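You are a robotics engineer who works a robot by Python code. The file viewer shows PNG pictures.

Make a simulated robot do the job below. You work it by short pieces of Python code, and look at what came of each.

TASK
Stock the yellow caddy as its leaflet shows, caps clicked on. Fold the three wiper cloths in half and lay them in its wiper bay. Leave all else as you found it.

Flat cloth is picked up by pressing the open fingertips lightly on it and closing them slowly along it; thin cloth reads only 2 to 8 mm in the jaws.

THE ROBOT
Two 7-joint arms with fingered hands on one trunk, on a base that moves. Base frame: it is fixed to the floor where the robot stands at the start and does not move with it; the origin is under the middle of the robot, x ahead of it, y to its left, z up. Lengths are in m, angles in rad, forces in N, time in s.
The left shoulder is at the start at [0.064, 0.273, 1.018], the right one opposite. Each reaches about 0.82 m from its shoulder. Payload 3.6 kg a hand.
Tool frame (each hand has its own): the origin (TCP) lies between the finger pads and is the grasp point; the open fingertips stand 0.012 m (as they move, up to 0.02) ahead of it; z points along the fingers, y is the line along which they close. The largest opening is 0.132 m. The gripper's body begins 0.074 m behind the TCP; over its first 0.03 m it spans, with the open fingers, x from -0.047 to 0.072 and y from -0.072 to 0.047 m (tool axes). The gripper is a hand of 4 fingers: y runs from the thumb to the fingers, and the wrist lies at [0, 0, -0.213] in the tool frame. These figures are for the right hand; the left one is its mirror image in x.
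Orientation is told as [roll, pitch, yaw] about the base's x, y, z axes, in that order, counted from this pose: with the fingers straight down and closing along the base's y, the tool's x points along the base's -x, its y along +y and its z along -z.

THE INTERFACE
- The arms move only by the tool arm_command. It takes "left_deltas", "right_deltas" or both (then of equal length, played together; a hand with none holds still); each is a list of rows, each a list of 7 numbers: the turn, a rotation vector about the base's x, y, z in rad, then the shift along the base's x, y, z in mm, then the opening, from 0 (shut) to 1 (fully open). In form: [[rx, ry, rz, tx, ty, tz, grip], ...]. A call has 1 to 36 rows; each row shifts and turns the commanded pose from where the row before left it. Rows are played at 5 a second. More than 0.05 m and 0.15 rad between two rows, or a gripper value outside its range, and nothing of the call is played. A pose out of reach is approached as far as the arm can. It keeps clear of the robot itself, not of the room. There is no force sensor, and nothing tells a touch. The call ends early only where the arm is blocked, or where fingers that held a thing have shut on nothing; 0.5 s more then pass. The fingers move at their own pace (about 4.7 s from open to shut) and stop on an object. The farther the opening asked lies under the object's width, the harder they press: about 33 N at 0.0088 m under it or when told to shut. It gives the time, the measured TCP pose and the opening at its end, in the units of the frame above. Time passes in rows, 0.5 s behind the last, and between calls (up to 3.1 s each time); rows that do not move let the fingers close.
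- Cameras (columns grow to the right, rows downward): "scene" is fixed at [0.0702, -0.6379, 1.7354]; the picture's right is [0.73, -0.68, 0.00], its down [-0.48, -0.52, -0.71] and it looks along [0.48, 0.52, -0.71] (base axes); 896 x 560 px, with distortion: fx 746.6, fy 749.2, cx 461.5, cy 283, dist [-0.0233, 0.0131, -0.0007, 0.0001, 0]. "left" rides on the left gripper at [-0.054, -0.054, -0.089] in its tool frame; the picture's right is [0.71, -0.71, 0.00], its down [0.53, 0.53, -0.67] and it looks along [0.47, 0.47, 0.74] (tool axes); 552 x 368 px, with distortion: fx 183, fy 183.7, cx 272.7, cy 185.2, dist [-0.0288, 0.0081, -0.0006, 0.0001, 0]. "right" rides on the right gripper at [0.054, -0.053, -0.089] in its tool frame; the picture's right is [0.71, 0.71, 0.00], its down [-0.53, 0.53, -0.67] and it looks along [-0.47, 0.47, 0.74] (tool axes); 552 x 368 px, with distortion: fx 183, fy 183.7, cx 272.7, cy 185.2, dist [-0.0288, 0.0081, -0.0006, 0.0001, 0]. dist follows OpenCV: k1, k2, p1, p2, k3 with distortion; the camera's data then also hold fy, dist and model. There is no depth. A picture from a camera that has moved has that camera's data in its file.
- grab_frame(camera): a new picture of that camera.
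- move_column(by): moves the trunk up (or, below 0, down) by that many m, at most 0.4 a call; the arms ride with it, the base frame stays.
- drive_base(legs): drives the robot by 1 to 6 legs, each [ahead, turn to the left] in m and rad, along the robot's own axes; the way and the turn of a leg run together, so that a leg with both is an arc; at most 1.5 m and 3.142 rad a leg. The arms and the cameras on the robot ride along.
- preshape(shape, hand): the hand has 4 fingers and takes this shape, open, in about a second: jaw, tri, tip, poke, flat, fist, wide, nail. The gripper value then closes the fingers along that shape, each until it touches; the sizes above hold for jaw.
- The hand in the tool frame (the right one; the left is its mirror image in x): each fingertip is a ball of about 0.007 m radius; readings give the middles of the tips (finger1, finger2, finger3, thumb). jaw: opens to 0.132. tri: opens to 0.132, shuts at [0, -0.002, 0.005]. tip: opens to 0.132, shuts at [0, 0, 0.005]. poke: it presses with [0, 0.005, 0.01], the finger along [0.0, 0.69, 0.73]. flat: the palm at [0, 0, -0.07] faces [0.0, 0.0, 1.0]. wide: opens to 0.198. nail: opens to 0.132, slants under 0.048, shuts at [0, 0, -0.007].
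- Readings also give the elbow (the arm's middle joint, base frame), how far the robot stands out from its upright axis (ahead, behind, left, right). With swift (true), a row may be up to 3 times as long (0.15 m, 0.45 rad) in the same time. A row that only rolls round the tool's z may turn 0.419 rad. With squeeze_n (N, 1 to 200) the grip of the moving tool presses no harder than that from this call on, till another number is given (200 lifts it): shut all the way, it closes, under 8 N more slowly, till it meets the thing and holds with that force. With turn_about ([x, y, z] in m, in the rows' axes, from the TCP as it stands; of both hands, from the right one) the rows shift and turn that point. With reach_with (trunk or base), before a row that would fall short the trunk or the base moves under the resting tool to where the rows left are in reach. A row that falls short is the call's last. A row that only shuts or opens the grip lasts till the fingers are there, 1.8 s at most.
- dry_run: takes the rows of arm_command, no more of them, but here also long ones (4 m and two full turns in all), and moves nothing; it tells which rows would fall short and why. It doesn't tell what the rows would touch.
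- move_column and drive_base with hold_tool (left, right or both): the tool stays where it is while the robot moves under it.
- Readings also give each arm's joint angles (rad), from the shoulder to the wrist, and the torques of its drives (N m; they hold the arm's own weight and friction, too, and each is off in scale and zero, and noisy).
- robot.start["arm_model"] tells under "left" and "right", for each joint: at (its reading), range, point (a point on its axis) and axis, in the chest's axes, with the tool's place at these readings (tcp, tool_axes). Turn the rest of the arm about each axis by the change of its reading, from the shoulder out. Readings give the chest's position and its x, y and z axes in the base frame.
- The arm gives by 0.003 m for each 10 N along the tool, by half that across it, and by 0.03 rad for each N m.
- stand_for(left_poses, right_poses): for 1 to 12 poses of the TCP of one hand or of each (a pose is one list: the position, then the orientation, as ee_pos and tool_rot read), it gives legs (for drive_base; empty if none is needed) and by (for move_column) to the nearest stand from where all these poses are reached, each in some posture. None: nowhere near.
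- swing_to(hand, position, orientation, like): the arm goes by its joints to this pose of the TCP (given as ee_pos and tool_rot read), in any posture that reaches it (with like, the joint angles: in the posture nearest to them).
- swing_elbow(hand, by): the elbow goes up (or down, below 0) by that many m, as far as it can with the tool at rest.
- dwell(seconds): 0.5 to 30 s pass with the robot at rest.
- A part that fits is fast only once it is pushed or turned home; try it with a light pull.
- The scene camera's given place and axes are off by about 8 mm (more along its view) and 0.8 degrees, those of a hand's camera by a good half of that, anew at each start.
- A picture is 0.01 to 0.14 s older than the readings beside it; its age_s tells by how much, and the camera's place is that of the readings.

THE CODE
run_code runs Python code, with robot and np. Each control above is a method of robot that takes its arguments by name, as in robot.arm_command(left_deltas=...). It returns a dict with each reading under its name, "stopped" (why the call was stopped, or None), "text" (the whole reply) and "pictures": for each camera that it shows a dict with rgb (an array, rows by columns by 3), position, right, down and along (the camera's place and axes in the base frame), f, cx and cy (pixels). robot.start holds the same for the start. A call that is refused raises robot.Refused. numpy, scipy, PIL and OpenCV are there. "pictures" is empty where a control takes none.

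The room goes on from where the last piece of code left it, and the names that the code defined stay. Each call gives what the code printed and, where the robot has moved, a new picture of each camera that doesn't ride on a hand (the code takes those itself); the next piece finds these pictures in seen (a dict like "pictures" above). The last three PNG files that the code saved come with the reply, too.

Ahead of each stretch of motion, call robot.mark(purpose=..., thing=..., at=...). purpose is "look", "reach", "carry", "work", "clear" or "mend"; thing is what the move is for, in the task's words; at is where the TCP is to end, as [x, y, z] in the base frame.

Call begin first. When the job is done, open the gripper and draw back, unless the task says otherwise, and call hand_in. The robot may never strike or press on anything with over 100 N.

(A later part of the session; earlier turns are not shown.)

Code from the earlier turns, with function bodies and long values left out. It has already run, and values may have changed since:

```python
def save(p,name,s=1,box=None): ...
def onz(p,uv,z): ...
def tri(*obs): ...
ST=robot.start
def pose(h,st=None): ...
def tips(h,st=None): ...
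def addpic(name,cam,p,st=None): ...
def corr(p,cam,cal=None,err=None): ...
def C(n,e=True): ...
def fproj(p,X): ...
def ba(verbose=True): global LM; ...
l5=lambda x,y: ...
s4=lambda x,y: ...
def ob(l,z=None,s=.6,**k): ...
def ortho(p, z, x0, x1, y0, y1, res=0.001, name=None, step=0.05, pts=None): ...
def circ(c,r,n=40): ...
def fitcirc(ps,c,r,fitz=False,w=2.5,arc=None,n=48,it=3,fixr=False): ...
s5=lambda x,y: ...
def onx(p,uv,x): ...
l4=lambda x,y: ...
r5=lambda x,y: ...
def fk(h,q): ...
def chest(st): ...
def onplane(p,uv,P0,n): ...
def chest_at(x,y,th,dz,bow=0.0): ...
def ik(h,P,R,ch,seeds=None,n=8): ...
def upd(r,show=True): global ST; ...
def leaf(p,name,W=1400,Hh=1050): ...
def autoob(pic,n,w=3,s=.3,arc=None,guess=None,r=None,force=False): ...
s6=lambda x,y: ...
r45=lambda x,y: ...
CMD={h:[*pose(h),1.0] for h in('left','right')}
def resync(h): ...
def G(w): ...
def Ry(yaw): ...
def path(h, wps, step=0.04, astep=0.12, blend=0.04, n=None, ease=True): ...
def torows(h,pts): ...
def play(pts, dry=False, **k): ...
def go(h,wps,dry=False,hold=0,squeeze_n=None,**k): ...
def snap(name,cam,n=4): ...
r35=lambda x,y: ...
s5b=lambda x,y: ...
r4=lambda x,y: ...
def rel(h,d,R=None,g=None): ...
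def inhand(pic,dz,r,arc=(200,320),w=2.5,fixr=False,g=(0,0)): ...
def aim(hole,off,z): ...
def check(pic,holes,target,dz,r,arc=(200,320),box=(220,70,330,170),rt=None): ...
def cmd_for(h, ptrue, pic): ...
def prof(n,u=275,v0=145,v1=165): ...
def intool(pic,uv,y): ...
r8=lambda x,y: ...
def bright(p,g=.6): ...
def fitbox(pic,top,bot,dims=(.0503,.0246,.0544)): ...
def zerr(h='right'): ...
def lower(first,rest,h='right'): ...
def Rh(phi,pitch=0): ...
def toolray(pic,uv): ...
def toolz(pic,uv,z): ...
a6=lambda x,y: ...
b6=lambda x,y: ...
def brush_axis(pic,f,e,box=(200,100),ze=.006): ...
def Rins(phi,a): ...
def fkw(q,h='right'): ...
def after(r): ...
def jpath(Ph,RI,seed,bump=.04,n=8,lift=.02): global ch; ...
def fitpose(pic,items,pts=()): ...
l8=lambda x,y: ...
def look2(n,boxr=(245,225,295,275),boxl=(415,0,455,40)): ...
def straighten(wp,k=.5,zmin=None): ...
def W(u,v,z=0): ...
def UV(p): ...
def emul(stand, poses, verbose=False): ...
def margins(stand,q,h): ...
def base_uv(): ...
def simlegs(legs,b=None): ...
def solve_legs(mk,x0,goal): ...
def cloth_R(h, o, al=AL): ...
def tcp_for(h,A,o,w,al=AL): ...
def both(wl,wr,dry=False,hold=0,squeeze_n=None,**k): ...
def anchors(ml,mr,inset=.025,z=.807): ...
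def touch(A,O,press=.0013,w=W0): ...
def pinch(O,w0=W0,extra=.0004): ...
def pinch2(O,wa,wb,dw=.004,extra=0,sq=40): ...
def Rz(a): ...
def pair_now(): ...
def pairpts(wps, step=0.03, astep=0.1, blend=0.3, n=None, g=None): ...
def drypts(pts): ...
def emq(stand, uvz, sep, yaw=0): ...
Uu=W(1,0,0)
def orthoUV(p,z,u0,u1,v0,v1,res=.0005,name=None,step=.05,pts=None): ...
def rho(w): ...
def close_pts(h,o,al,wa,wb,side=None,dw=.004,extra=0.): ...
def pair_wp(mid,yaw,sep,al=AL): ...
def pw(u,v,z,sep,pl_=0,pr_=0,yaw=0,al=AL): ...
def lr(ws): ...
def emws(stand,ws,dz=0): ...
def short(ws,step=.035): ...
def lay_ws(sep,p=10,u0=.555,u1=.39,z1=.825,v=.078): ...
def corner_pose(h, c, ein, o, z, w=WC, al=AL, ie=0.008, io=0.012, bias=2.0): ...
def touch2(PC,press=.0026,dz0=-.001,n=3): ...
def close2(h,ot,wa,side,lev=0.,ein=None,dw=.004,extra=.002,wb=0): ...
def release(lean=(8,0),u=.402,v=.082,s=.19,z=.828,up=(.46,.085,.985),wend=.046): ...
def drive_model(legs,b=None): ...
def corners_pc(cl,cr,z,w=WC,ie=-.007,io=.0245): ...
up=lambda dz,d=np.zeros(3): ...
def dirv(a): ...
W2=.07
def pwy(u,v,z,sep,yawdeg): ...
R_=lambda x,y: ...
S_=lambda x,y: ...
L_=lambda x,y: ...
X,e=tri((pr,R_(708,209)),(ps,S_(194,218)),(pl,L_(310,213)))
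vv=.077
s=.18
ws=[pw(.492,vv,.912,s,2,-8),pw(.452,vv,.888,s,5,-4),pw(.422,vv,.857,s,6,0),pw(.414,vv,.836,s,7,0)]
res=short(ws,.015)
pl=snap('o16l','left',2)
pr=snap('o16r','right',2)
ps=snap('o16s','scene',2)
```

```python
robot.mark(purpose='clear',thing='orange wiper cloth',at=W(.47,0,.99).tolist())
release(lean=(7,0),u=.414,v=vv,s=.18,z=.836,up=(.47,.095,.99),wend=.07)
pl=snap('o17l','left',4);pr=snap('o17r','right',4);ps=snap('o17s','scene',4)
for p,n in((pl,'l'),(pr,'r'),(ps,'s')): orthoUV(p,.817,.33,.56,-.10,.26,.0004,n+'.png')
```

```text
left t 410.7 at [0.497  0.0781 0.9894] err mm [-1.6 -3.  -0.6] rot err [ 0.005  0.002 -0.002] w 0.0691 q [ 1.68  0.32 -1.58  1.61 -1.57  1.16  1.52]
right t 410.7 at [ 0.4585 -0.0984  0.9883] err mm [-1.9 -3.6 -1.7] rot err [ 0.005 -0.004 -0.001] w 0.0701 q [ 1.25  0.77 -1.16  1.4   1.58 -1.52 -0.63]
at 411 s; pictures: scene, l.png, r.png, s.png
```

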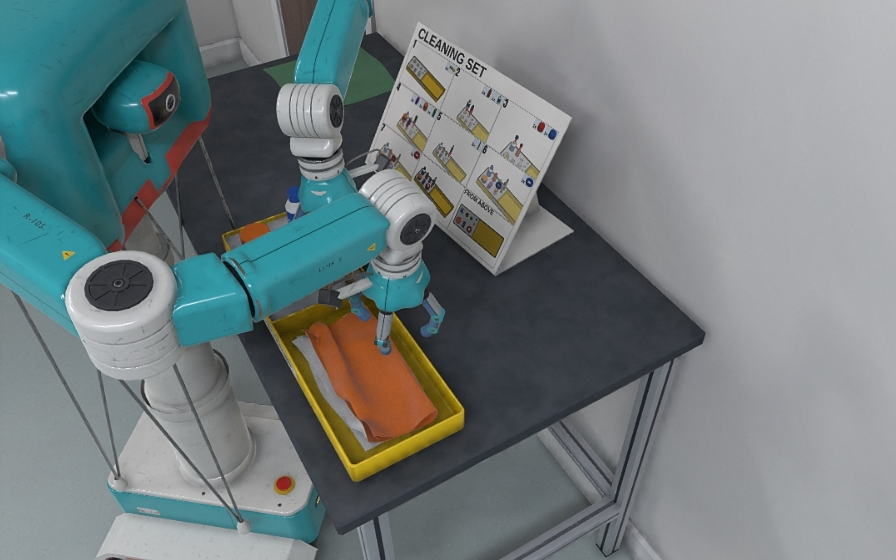

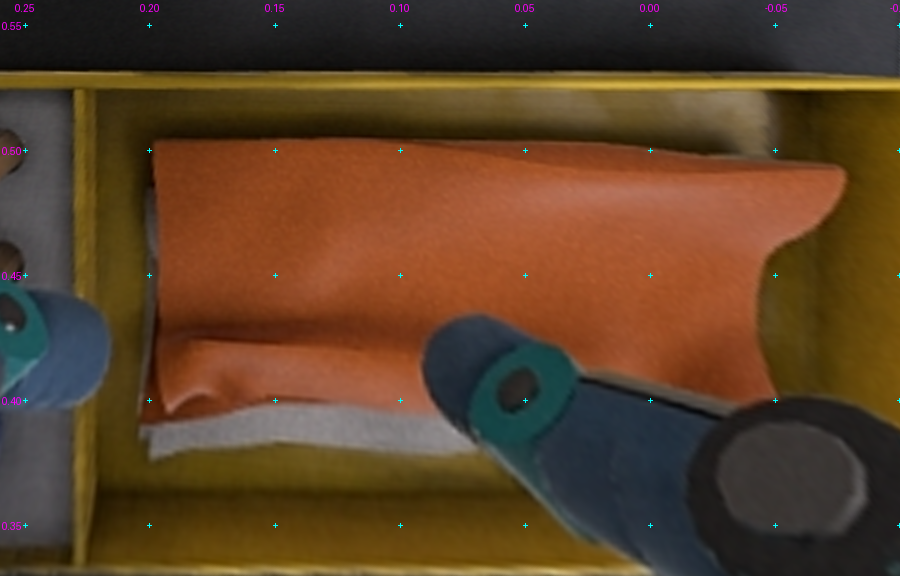

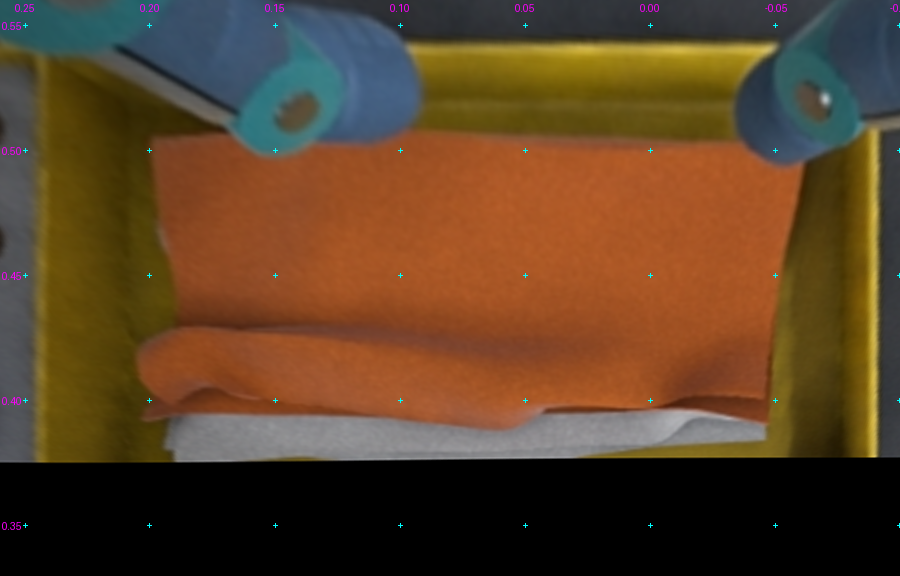

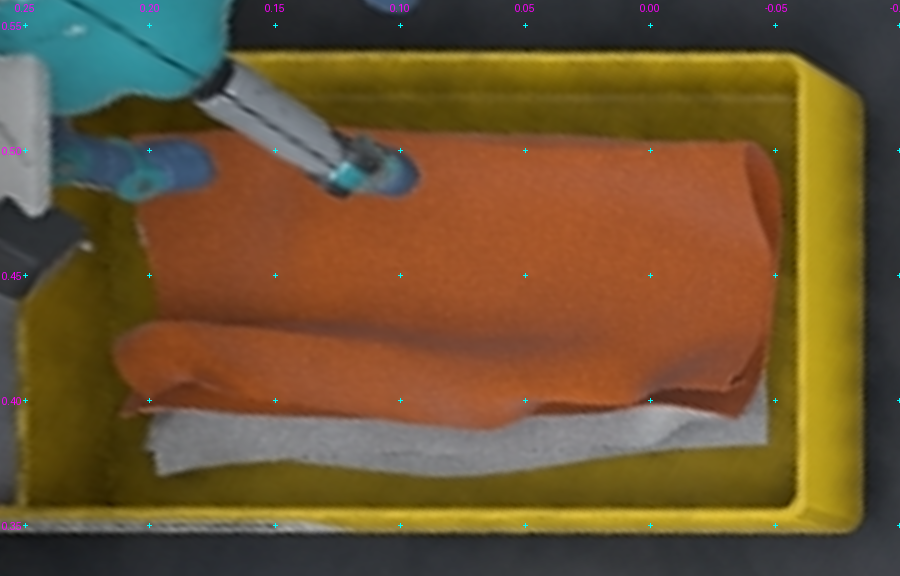

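```python
def br(p,g):
    q=dict(p);q['rgb']=np.clip(p['rgb'].astype(float)*g,0,255).astype(np.uint8);return q
save(br(ps,1.3),'s.png',6,(280,295,460,460));save(br(pl,1.3),'l.png',5,(200,20,440,160));save(br(pr,1.3),'r.png',5,(200,0,440,140))
```

```text
at 411 s; pictures: s.png, l.png, r.png
```

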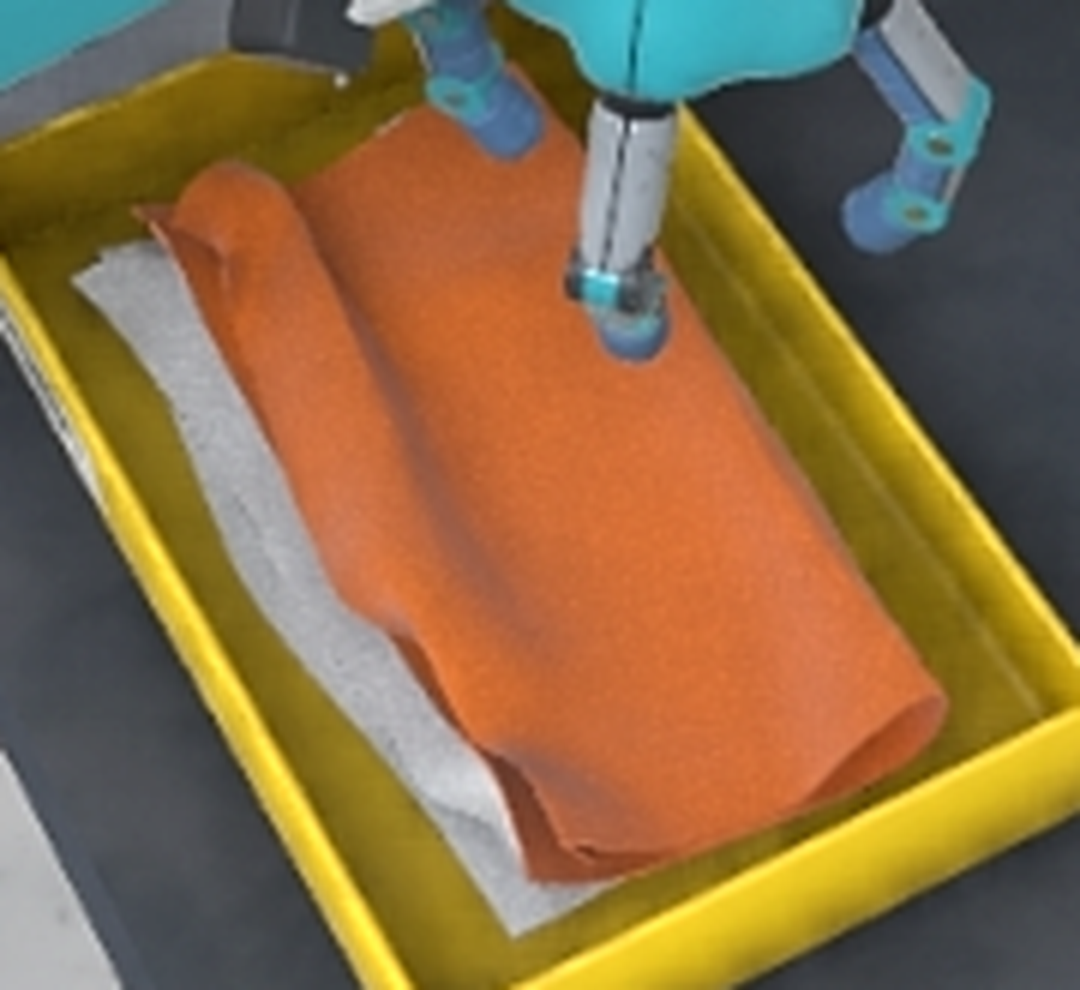

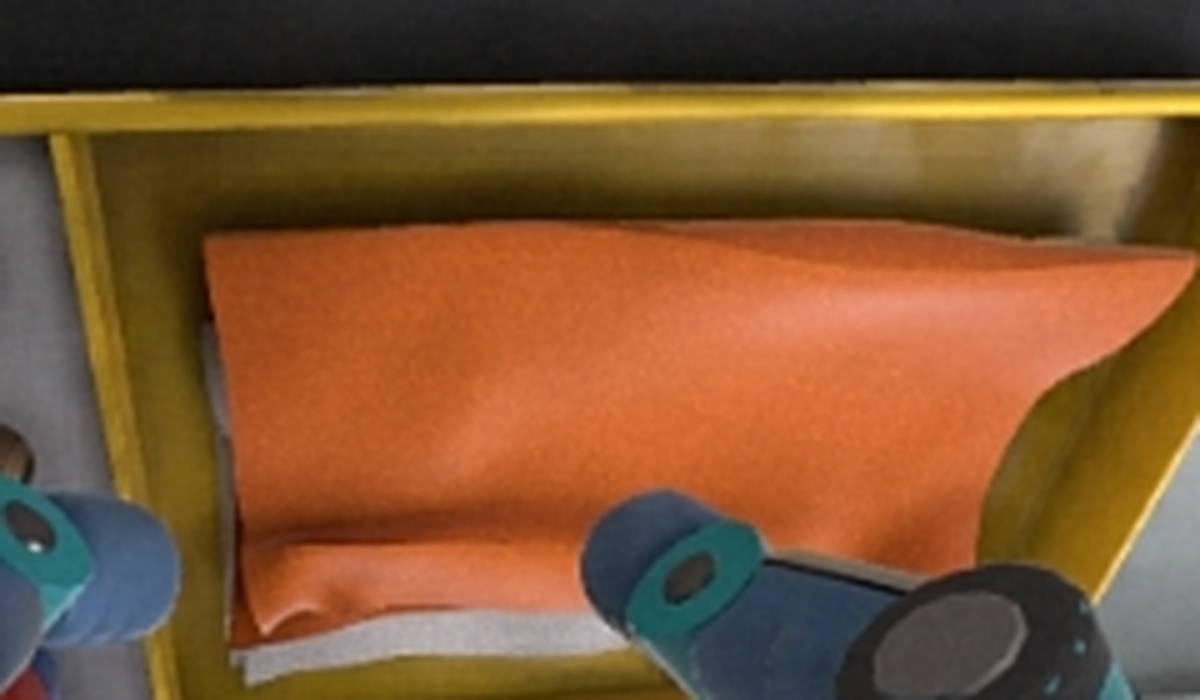

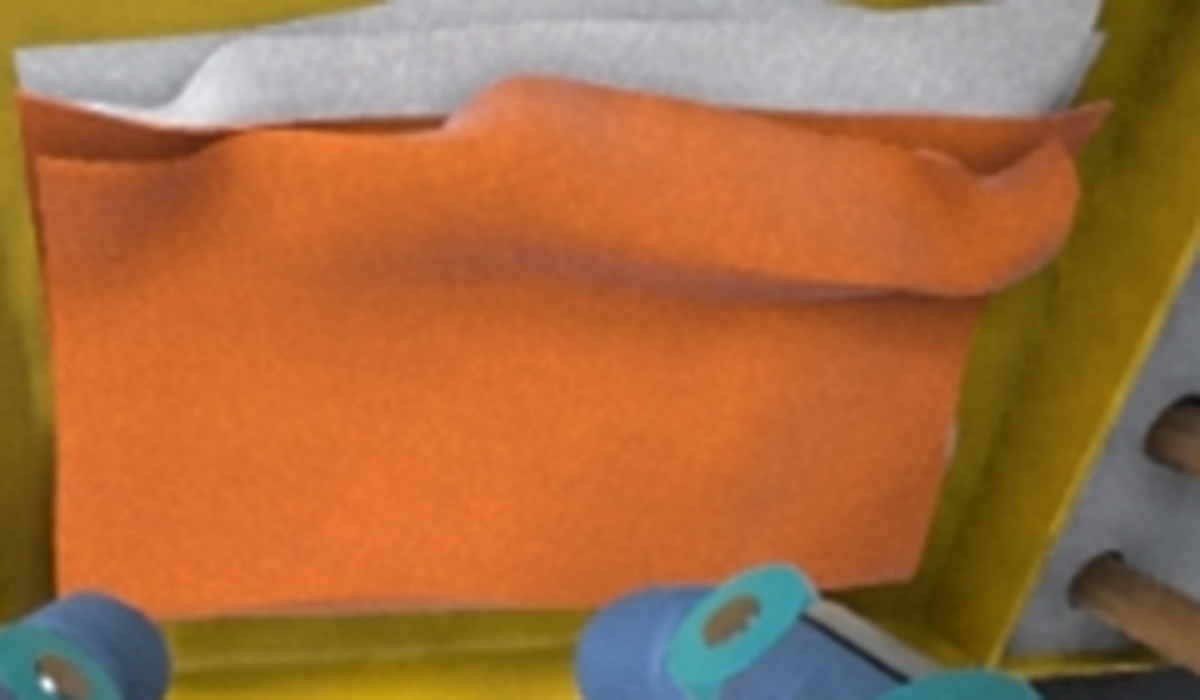

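```python
orthoUV(C('o12l'),0,-1.0,.6,-.2,1.6,.002,'l.png',step=.2);orthoUV(C('m16l'),0,-1.0,.6,-.2,1.6,.002,'r.png',step=.2)
gcl,gcr=W(.641,1.067,0),W(.640,.817,0)
PCg,o,ein=corners_pc(gcl,gcr,.807,w=W2);print(UV(PCg['left'][0]),UV(PCg['right'][0]))
upg=lambda dz,d=np.zeros(3):tuple((PCg[h][0]+[0,0,dz]+d,PCg[h][1]) for h in('left','right'))
for st in[(.19,.68,20),(.19,.64,20),(.19,.64,28),(.19,.60,20),(.17,.66,20),(.15,.68,20),(.19,.72,15),(.17,.70,25)]:
    print(st,short(emws(st,[upg(.17,-Uu*.1),upg(-.006),upg(-.006,Uu*.025),upg(.1,Uu*.01),upg(.36,-Uu*.12)]),.05))
```

```text
[0.6634 1.014  0.8171] [0.6629 0.8698 0.8171]
(0.19, 0.68, 20) (22, ['every row is in reach'])
(0.19, 0.64, 20) (22, ['left hand would fall short: row 13 (row 13: the arm is stretched; short by 0.004 m and 0.0 rad; another posture of the arm reaches', 'right hand would fall short: row 13 (row 13: the arm is stretched; short by 0.01 m and 0.0 rad; the last pose is in reach with the'])
(0.19, 0.64, 28) (23, ['left hand would fall short: row 13, 14 (row 13: the arm is stretched; short by 0.012 m and 0.0 rad; another posture of the arm rea'])
(0.19, 0.6, 20) (22, ['left hand would fall short: row 13 (row 13: the arm is stretched; short by 0.014 m and 0.0 rad; another posture of the arm reaches', "right hand would fall short: row 11, 12, 13 (row 11: the arm would meet the robot's body; short by 0.004 m and 0.0 rad; no clear p"])
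(0.17, 0.66, 20) (22, ['left hand would fall short: row 13 (row 13: the arm is stretched; short by 0.018 m and 0.0 rad; another posture of the arm reaches'])
(0.15, 0.68, 20) (22, ['left hand would fall short: row 13 (row 13: the arm is stretched; short by 0.033 m and 0.0 rad; another posture of the arm reaches'])
(0.19, 0.72, 15) (22, ['every row is in reach'])
(0.17, 0.7, 25) (23, ['left hand would fall short: row 13, 14 (row 13: the arm is stretched; short by 0.011 m and 0.0 rad; another posture of the arm rea'])
at 411 s; pictures: scene, l.png, r.png
```

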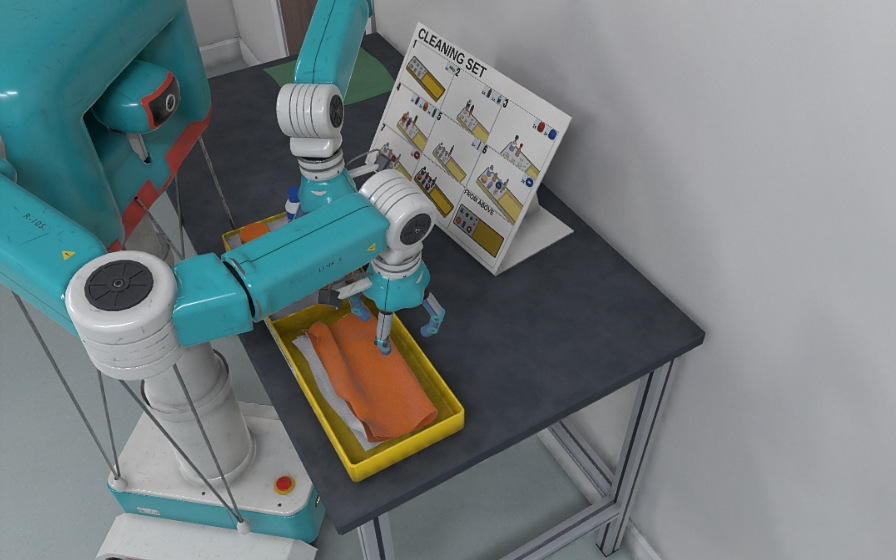

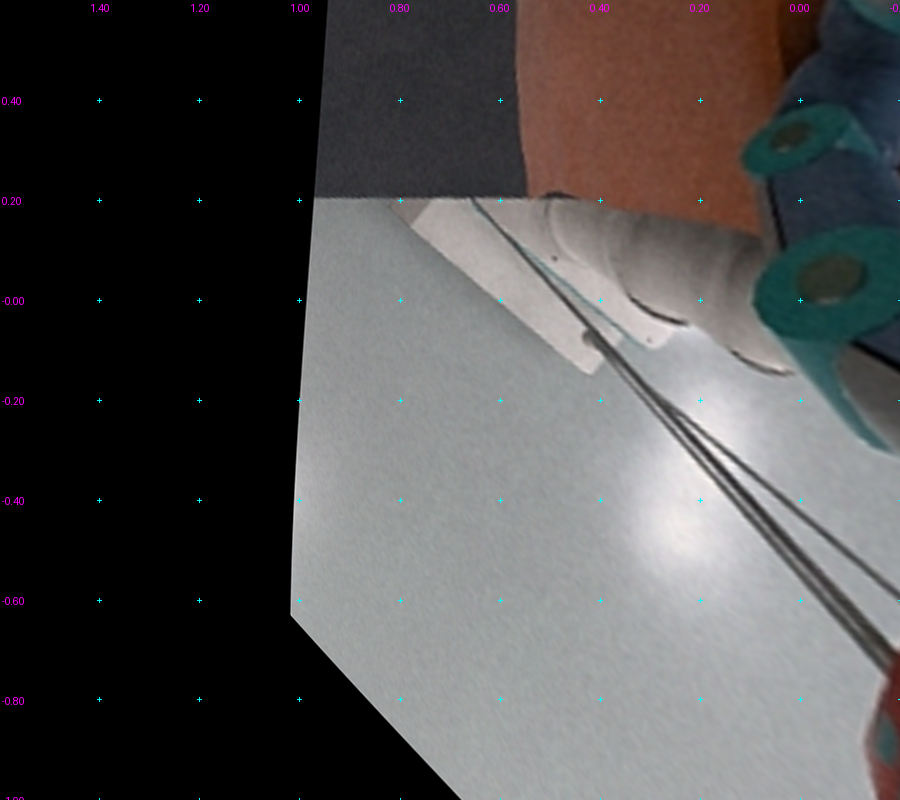

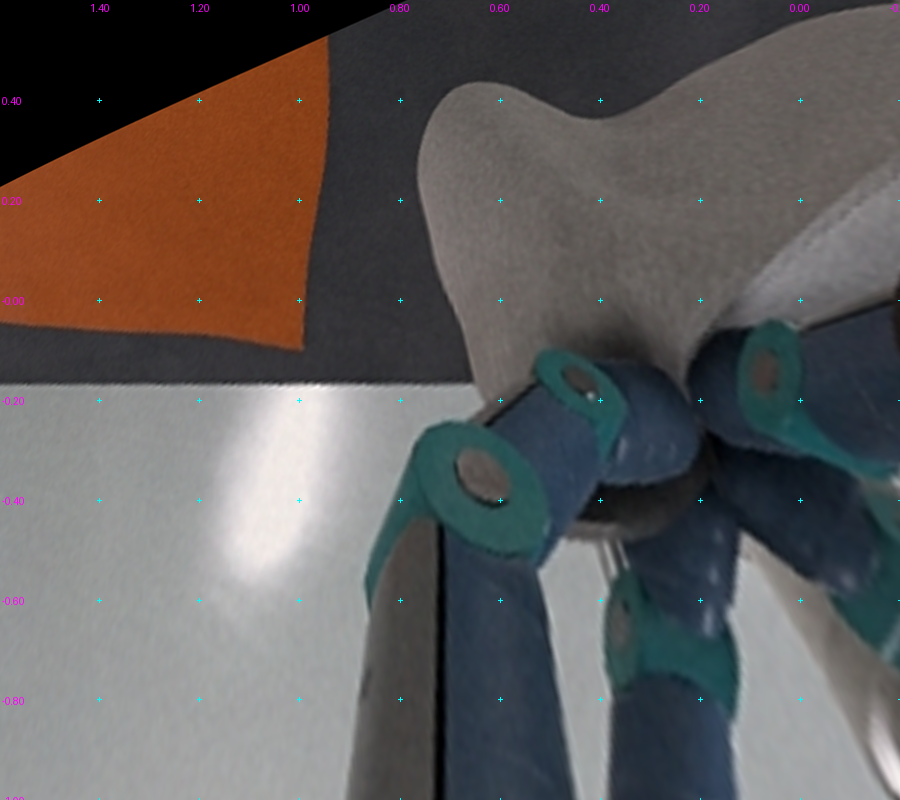

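```python
st=(.187,.685,17.5)
ws=emws(st,[upg(.18,-Uu*.07)]);print(UV(ws[0][0][0]),UV(ws[0][1][0]))
res=short(ws);print(res)
if res[1][0].startswith('every'):
    robot.mark(purpose='reach',thing='green wiper cloth',at=PCg['right'][0].tolist())
    print(UV(np.array(ST['left_elbow'])))
```

```text
[0.6929 0.3152 0.9971] [0.5713 0.2376 0.9971]
(10, ['every row is in reach'])
[0.6249 0.4397 1.2872]
at 411 s; pictures: scene
```

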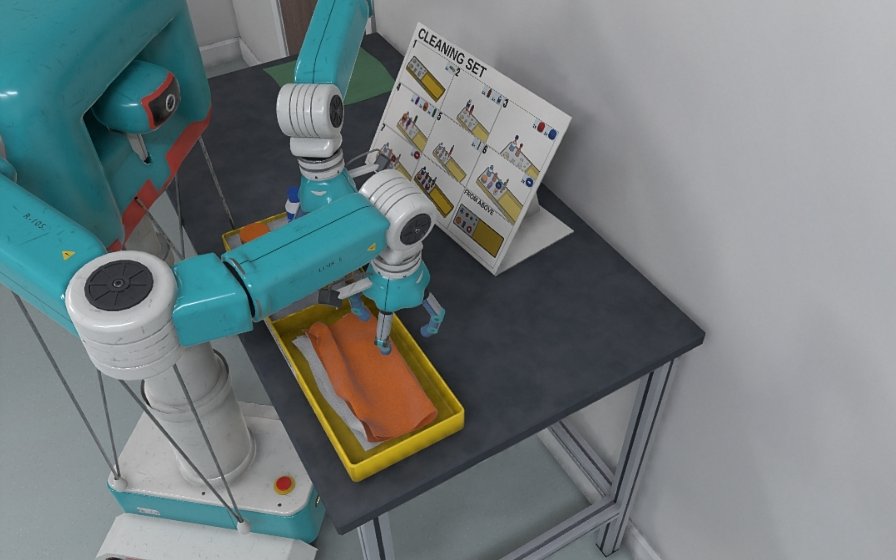

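```python
robot.mark(purpose='reach',thing='green wiper cloth',at=PCg['right'][0].tolist())
r=robot.drive_base(legs=[[-.29,0],[0,1.0]]);after(r);b=base_uv();print(b,UV(CMD['left'][0]),UV(CMD['right'][0]))
if not r['stopped']:
    d=(.19-b[0])/np.cos(np.radians(b[2]));st=simlegs([[d,0]]);print(d,st)
    ws=emws(st,[upg(.17,-Uu*.06)]);print(UV(ws[0][0][0]),UV(ws[0][1][0]))
    print(short(emws(st,[upg(.17,-Uu*.06),upg(-.006),upg(-.006,Uu*.025),upg(.1,Uu*.01),upg(.36,-Uu*.12)]),.05))
```

```text
stopped None [0.1226, 0.6008, 0.125] [0.1205, 0.6032, 1.241]
left [0.5182, 0.5988, 0.9905] [-0.098, 0.098, 1.597] [1.684, 0.323, -1.58, 1.609, -1.569, 1.157, 1.529]
right [0.6501, 0.4758, 0.9892] [0.105, 0.1, 0.035] [1.255, 0.77, -1.154, 1.401, 1.576, -1.52, -0.627]
[-0.0077  0.6131 19.412 ] [0.3793 0.6951 0.9905] [0.5343 0.6029 0.9892]
0.20958186390390476 [ 0.19    0.6828 19.412 ]
[0.4058 0.9444 0.9871] [0.4052 0.8001 0.9871]
(22, ['every row is in reach'])
at 416 s; pictures: scene
```

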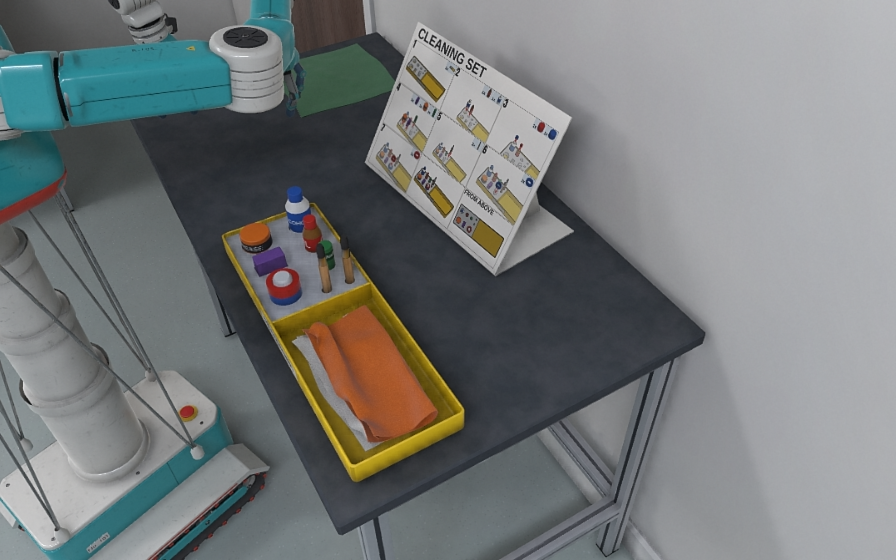

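```python
both(*lr(ws))
r=robot.drive_base(legs=[[.207,0]]);after(r);print(base_uv(),UV(CMD['left'][0]),UV(CMD['right'][0]),UV(np.array(ST['right_elbow'])))
print(short([upg(.05),upg(-.006),upg(-.006,Uu*.025),upg(.1,Uu*.01),upg(.36,-Uu*.12)],.05))
pl=snap('g1l','left',3);pr=snap('g1r','right',3)
for p,n in((pl,'l'),(pr,'r')): orthoUV(p,.801,.55,.93,.76,1.12,.0005,n+'.png')
```

```text
left t 418.9 at [0.5977 0.8361 0.9867] err mm [ 0.8 -0.7 -0.4] rot err [-0.001 -0.    -0.001] w 0.0691 q [ 1.45  0.84 -1.49  1.49 -1.35  1.23 -0.24]
right t 418.9 at [0.5667 0.6962 0.9868] err mm [ 1.   0.3 -0.3] rot err [-0.003 -0.003  0.004] w 0.0701 q [ 1.36  0.31 -1.2   1.43  1.33 -1.44  0.9 ]
stopped None [0.3249, 0.6302, 0.121] [0.3277, 0.6304, 1.2401]
left [0.8049, 0.8624, 0.987] [-0.129, 0.12, 0.558] [1.447, 0.833, -1.489, 1.482, -1.354, 1.234, -0.244]
right [0.7729, 0.7234, 0.9865] [0.128, 0.117, -1.0] [1.36, 0.307, -1.196, 1.424, 1.328, -1.436, 0.904]
[ 0.1838  0.6848 19.1828] [0.6036 1.0135 0.987 ] [0.6018 0.8709 0.9865] [0.6021 0.5451 1.1938]
(13, ['every row is in reach'])
at 421 s; pictures: scene, l.png, r.png
```

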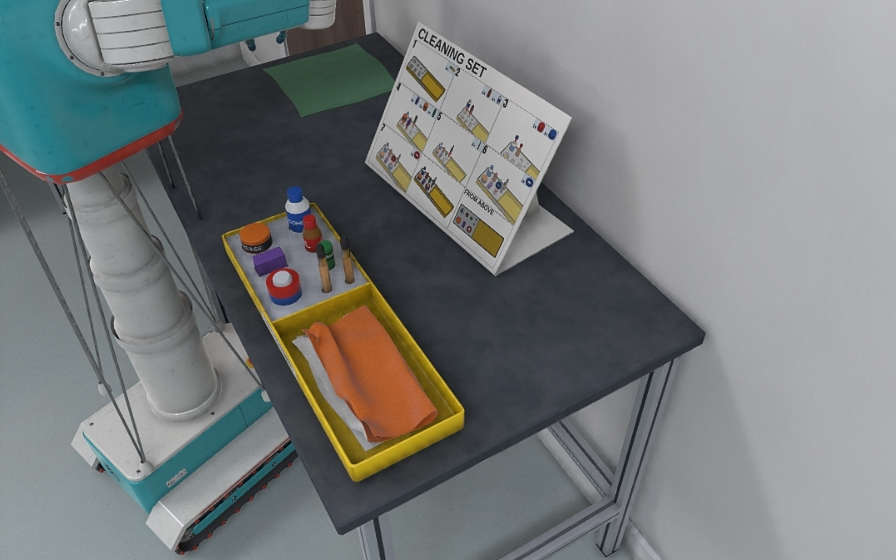

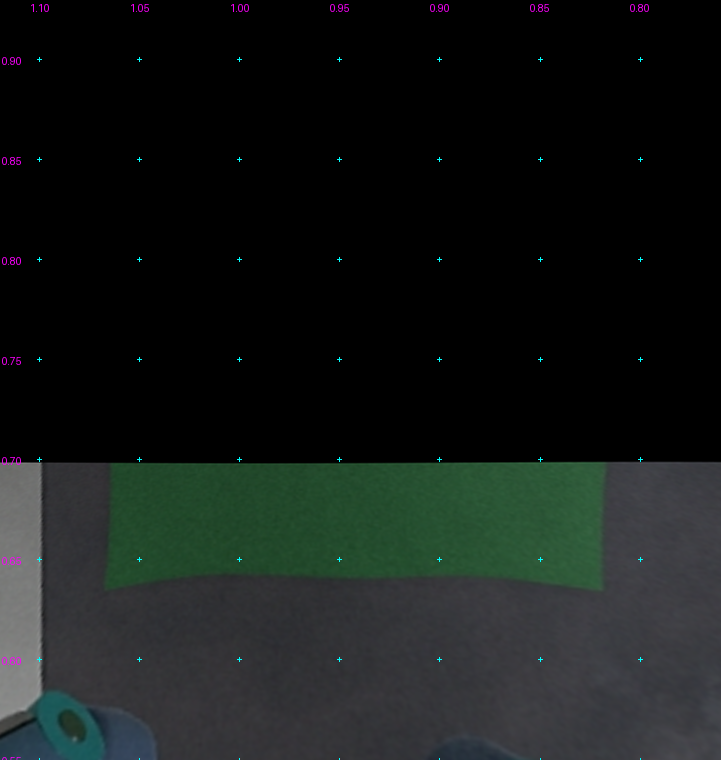

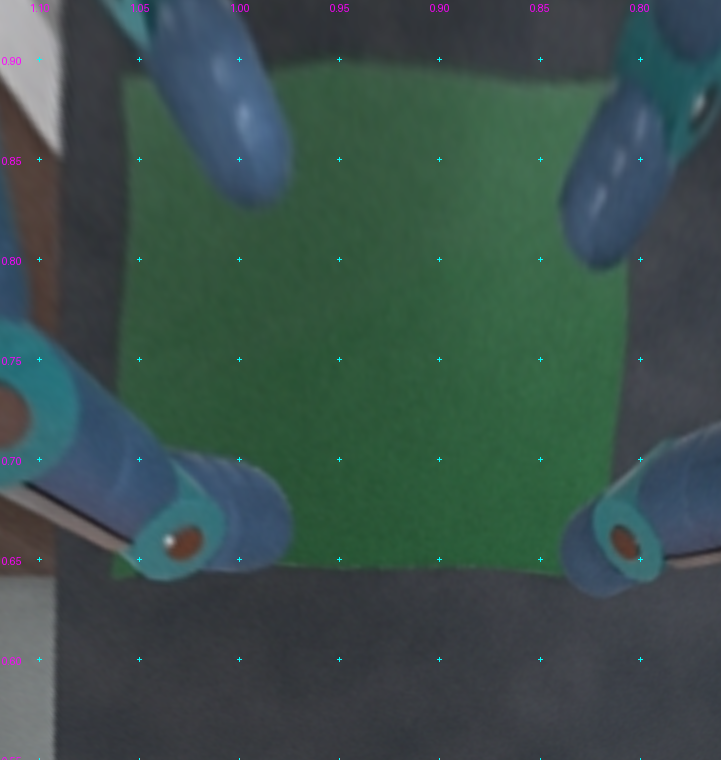

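```python
EIN={'left':dirv(0),'right':dirv(-1)};OO={'left':dirv(90),'right':dirv(-91)}
CN={'left':W(.640,1.066,0),'right':W(.643,.8155,0)}
ZT={'left':.8085,'right':.807}
mk=lambda h:corner_pose(h,CN[h],EIN[h],OO[h],ZT[h],W2,np.radians(9),-.008,.0255,1.2)
PC={h:mk(h) for h in CN}
robot.mark(purpose='reach',thing='green wiper cloth',at=PC['right'][0].tolist())
both([(PC['left'][0]+[0,0,.026],PC['left'][1],G(W2))],[(PC['right'][0]+[0,0,.026],PC['right'][1],G(W2))],step=.032)
pl=snap('g2l','left',3);pr=snap('g2r','right',3);T8=np.vstack([tips('left'),tips('right')])
orthoUV(br(pl,1.5),.801,.60,.74,.96,1.10,.0002,'l.png',pts=T8,step=.02);orthoUV(br(pr,1.5),.801,.60,.74,.78,.92,.0002,'r.png',pts=T8,step=.02)
print([UV(t) for t in T8],UV(np.array(ST['right_elbow'])))
```

```text
left t 423.4 at [0.8606 0.8489 0.8443] err mm [-0.5  0.3  0.2] rot err [0.004 0.002 0.001] w 0.0691 q [ 1.26  0.46 -1.52  0.88 -1.42  1.11 -0.52]
right t 423.4 at [0.8347 0.709  0.8429] err mm [-0.   0.8  0.3] rot err [-0.001  0.005  0.002] w 0.0701 q [ 1.19  0.13 -1.27  0.9   1.23 -1.19  0.55]
[array([0.6895, 1.0402, 0.8357]), array([0.632 , 1.0399, 0.8351]), array([0.6302, 0.9821, 0.8435]), array([0.6901, 0.9824, 0.8428]), array([0.636 , 0.9   , 0.8419]), array([0.6955, 0.8996, 0.8435]), array([0.6936, 0.842 , 0.8332]), array([0.6352, 0.8418, 0.8335])] [0.5665 0.5722 1.1282]
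at 423 s; pictures: scene, l.png, r.png
```

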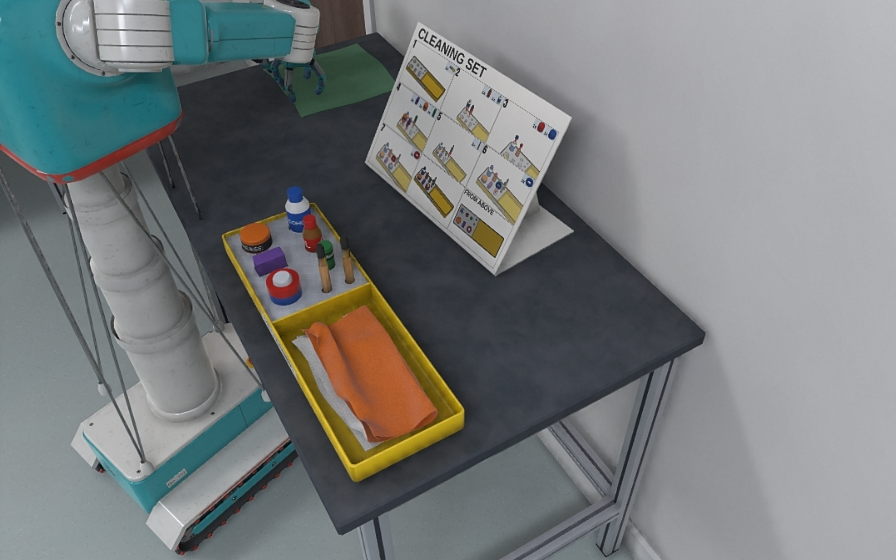

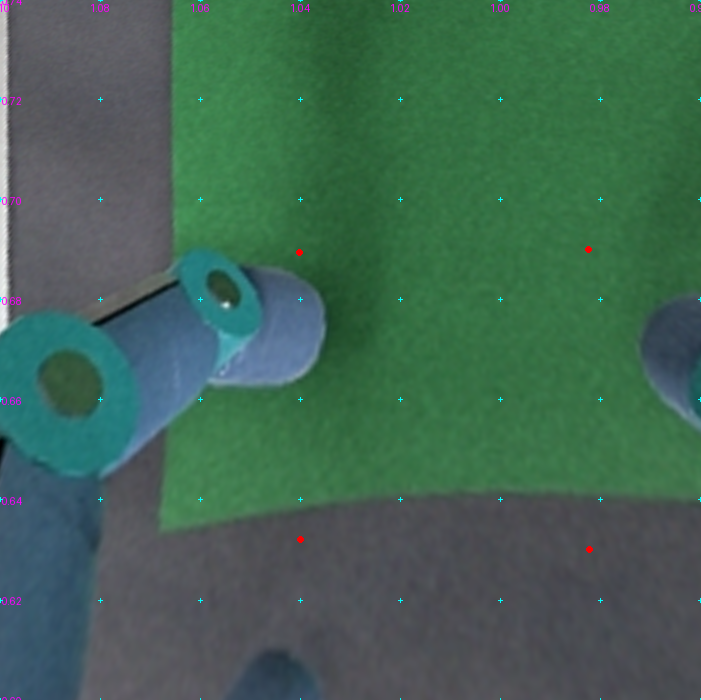

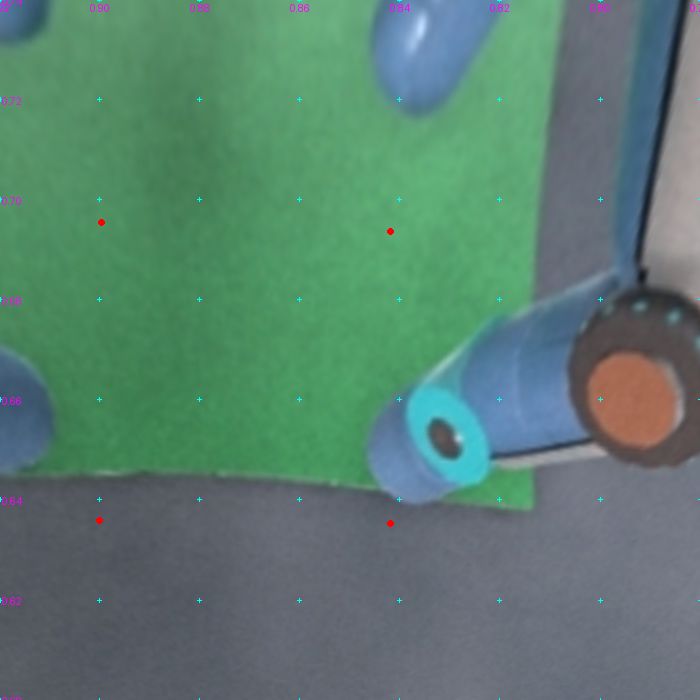

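```python
CN={'left':W(.638,1.068,0),'right':W(.6415,.8128,0)}
PC={h:mk(h) for h in CN}
e0={h:zerr(h) for h in PC}
play({h:path(h,[(PC[h][0]+[0,0,.007],PC[h][1]),(PC[h][0]-[0,0,.0005+e0[h]],)],n=5,blend=.003) for h in PC})
for h in PC: print(h,round((zerr(h)-e0[h])*1000,1),[UV(t) for t in tips(h)])
pl=snap('g3l','left',3);pr=snap('g3r','right',3);T8=np.vstack([tips('left'),tips('right')])
orthoUV(br(pl,1.5),.801,.60,.74,.96,1.10,.0002,'l.png',pts=T8,step=.02);orthoUV(br(pr,1.5),.801,.60,.74,.78,.92,.0002,'r.png',pts=T8,step=.02)
```

```text
left t 424.7 at [0.8589 0.8514 0.8185] err mm [-0.7  0.5  1.1] rot err [0.004 0.002 0.001] w 0.0691 q [ 1.22  0.41 -1.53  0.79 -1.42  1.08 -0.57]
right t 424.7 at [0.8321 0.7066 0.8164] err mm [-0.6  0.7  0.6] rot err [-0.001  0.005  0.   ] w 0.0701 q [ 1.16  0.09 -1.28  0.82  1.22 -1.15  0.51]
left 0.9 [array([0.6873, 1.0423, 0.8099]), array([0.6298, 1.0419, 0.8093]), array([0.628 , 0.9842, 0.8177]), array([0.6879, 0.9845, 0.817 ])]
right 0.3 [array([0.634 , 0.8972, 0.8154]), array([0.6935, 0.8967, 0.817 ]), array([0.6916, 0.839 , 0.8067]), array([0.6331, 0.839 , 0.807 ])]
at 425 s; pictures: scene, l.png, r.png
```

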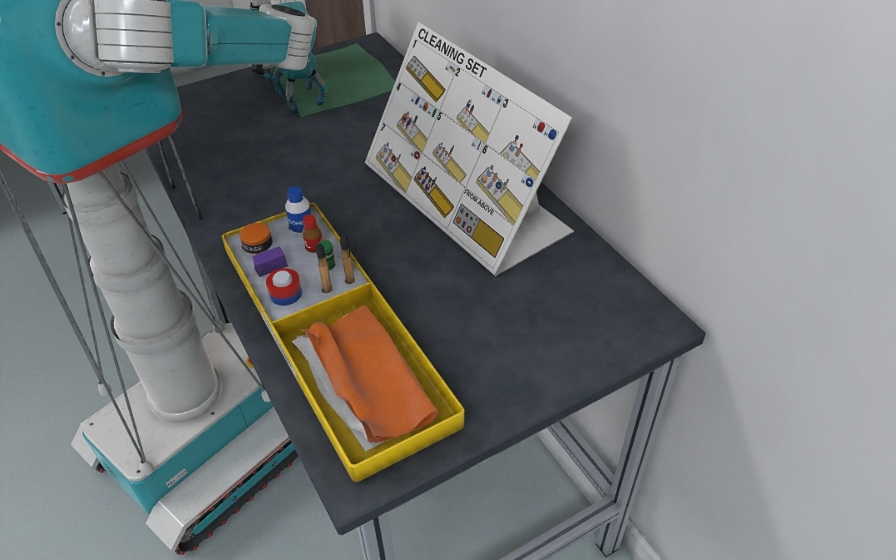

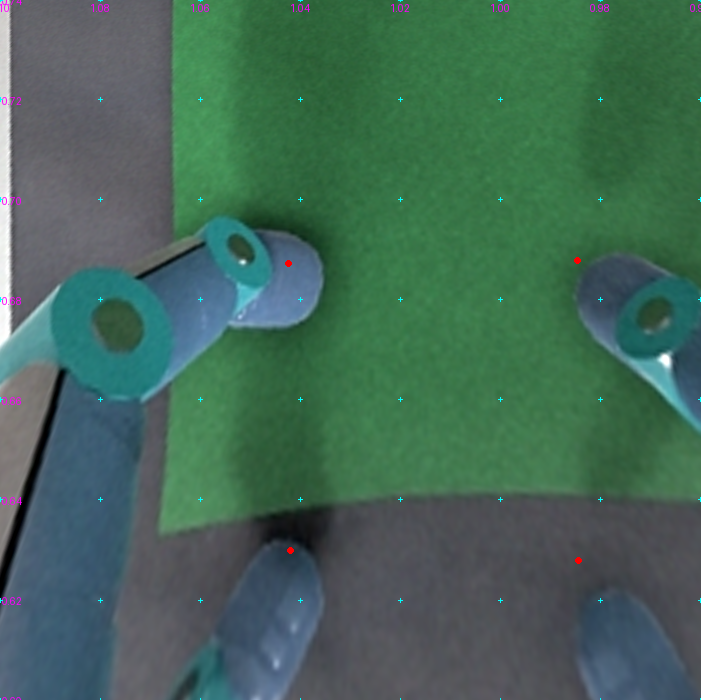

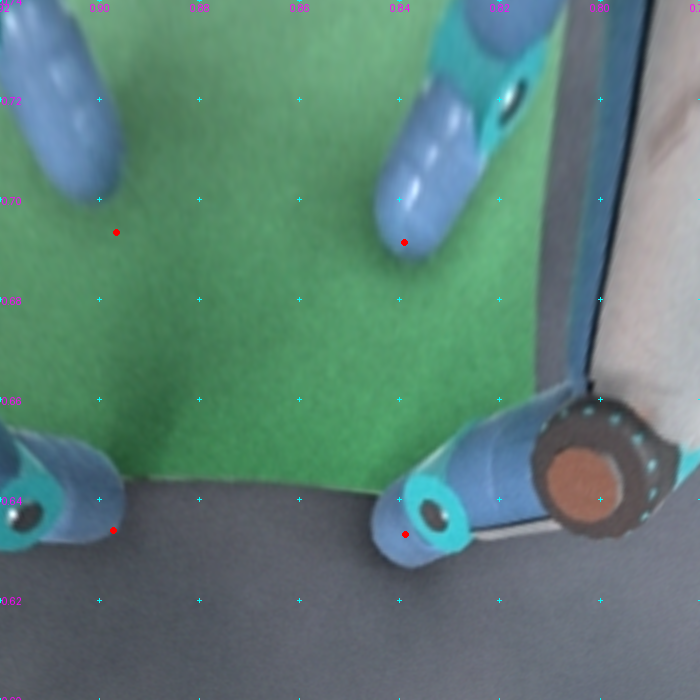

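```python
pts={'left':[(p-[0,0,.0004],R,g) for p,R,g in close2('left',PC['left'][2],W2,EIN['left'],lev=1e-4,ein=EIN['left'],wb=.046,dw=.003,extra=0)],
     'right':[(p-[0,0,.0007],R,g) for p,R,g in close2('right',PC['right'][2],W2,EIN['right'],lev=-np.radians(1.1),ein=EIN['right'],wb=.046,dw=.003,extra=0)]}
play(pts,squeeze_n=6)
for h in PC: print(h,[UV(t) for t in tips(h)])
pl=snap('g4l','left',3);pr=snap('g4r','right',3)
save(br(pr,1.4),'r.png',4,(160,70,420,260));save(br(pl,1.4),'l.png',4,(160,70,420,260))
```

```text
left t 427.0 at [0.869  0.8567 0.8166] err mm [-0.7 -0.6  1. ] rot err [0.001 0.003 0.001] w 0.0461 q [ 1.22  0.36 -1.51  0.66 -1.4   1.1  -0.66]
right t 427.0 at [0.8382 0.6978 0.8154] err mm [-0.7  2.   2.1] rot err [0.    0.007 0.001] w 0.0445 q [ 1.16  0.12 -1.32  0.84  1.23 -1.13  0.52]
left [array([0.6873, 1.0401, 0.8088]), array([0.6482, 1.0403, 0.808 ]), array([0.6468, 1.0005, 0.8147]), array([0.6889, 0.9991, 0.8149])]
right [array([0.6506, 0.8813, 0.812 ]), array([0.6928, 0.8812, 0.8135]), array([0.6929, 0.8395, 0.8082]), array([0.6503, 0.8408, 0.8064])]
at 427 s; pictures: scene, r.png, l.png
```

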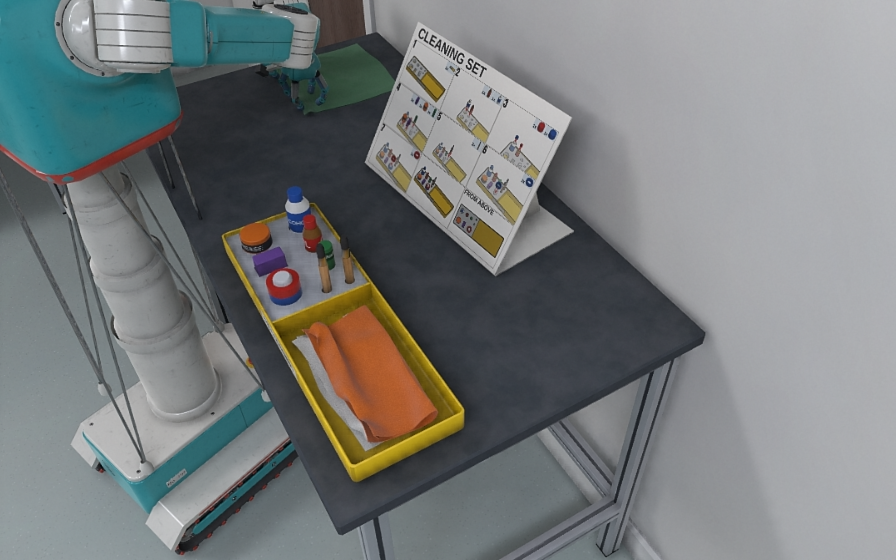

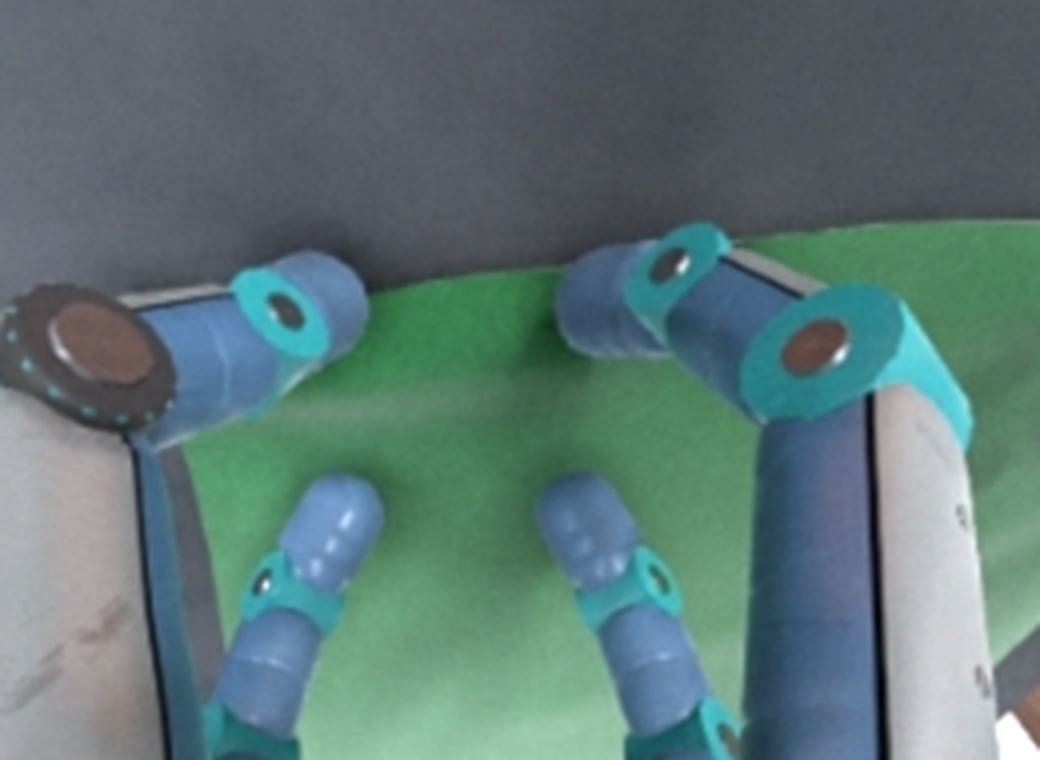

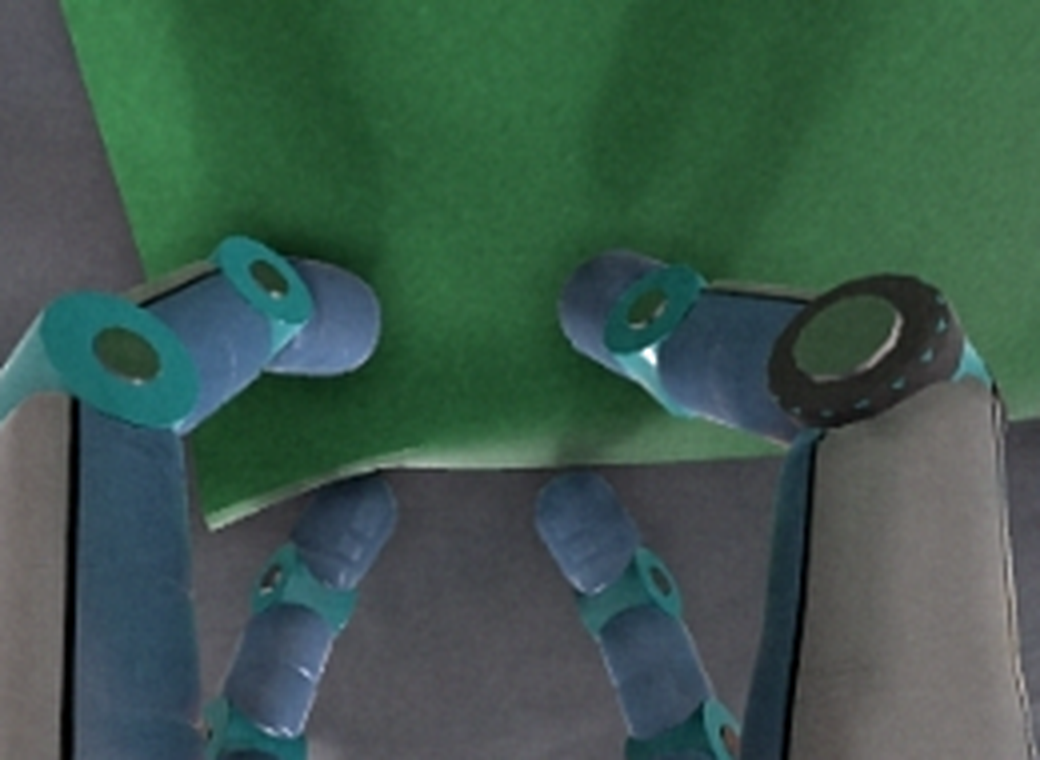

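```python
def inward(pts,h,d):
    n=len(pts);return [(p-OO[h]*d*min(1,(i+1)/max(1,n-2)),R,g) for i,(p,R,g) in enumerate(pts)]
play({h:close2(h,PC[h][2],.046,EIN[h],wb=.034,dw=.003,extra=0) for h in PC},squeeze_n=6)
pl=snap('g5l','left',1);pr=snap('g5r','right',1)
play({h:inward(close2(h,PC[h][2],.034,EIN[h]*.5,dw=.004,extra=.001),h,.003) for h in PC},squeeze_n=20)
for h in PC: print(h,ST[h+'_fingertips'],UV(pose(h)[0]))
pl2=snap('g6l','left',2);pr2=snap('g6r','right',2)
save(br(pr2,1.2),'r.png',2);save(br(pl2,1.2),'l.png',2)
```

```text
left t 428.3 at [0.8751 0.861  0.8148] err mm [ 0.3  0.5 -0.2] rot err [0.004 0.002 0.001] w 0.0336 q [ 1.22  0.32 -1.5   0.58 -1.38  1.12 -0.71]
right t 428.3 at [0.8422 0.6911 0.8125] err mm [ 0.1  0.4 -0.2] rot err [-0.002  0.006  0.001] w 0.0317 q [ 1.16  0.13 -1.32  0.84  1.23 -1.12  0.51]
left t 430.6 at [0.8808 0.8642 0.8119] err mm [-0.  -1.6 -0.6] rot err [ 0.001  0.003 -0.001] w 0.0182 q [ 1.22  0.26 -1.48  0.44 -1.36  1.14 -0.8 ]
right t 430.6 at [0.8454 0.6855 0.8109] err mm [0.1 2.1 0.7] rot err [0.001 0.005 0.003] w 0.0192 q [ 1.15  0.14 -1.31  0.84  1.23 -1.12  0.49]
left [[-0.0083, 0.0001, 0.0013], [0.0002, 0.0077, 0.0008], [0.0075, -0.0001, 0.001], [-0.0003, -0.0089, 0.0016]] [0.6774 1.0314 0.8119]
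right [[0.0076, 0.0002, 0.001], [0.0003, 0.0072, 0.0014], [-0.0064, 0.0005, -0.0003], [0.0, -0.0092, 0.0005]] [0.6807 0.8493 0.8109]
at 431 s; pictures: scene, r.png, l.png
```

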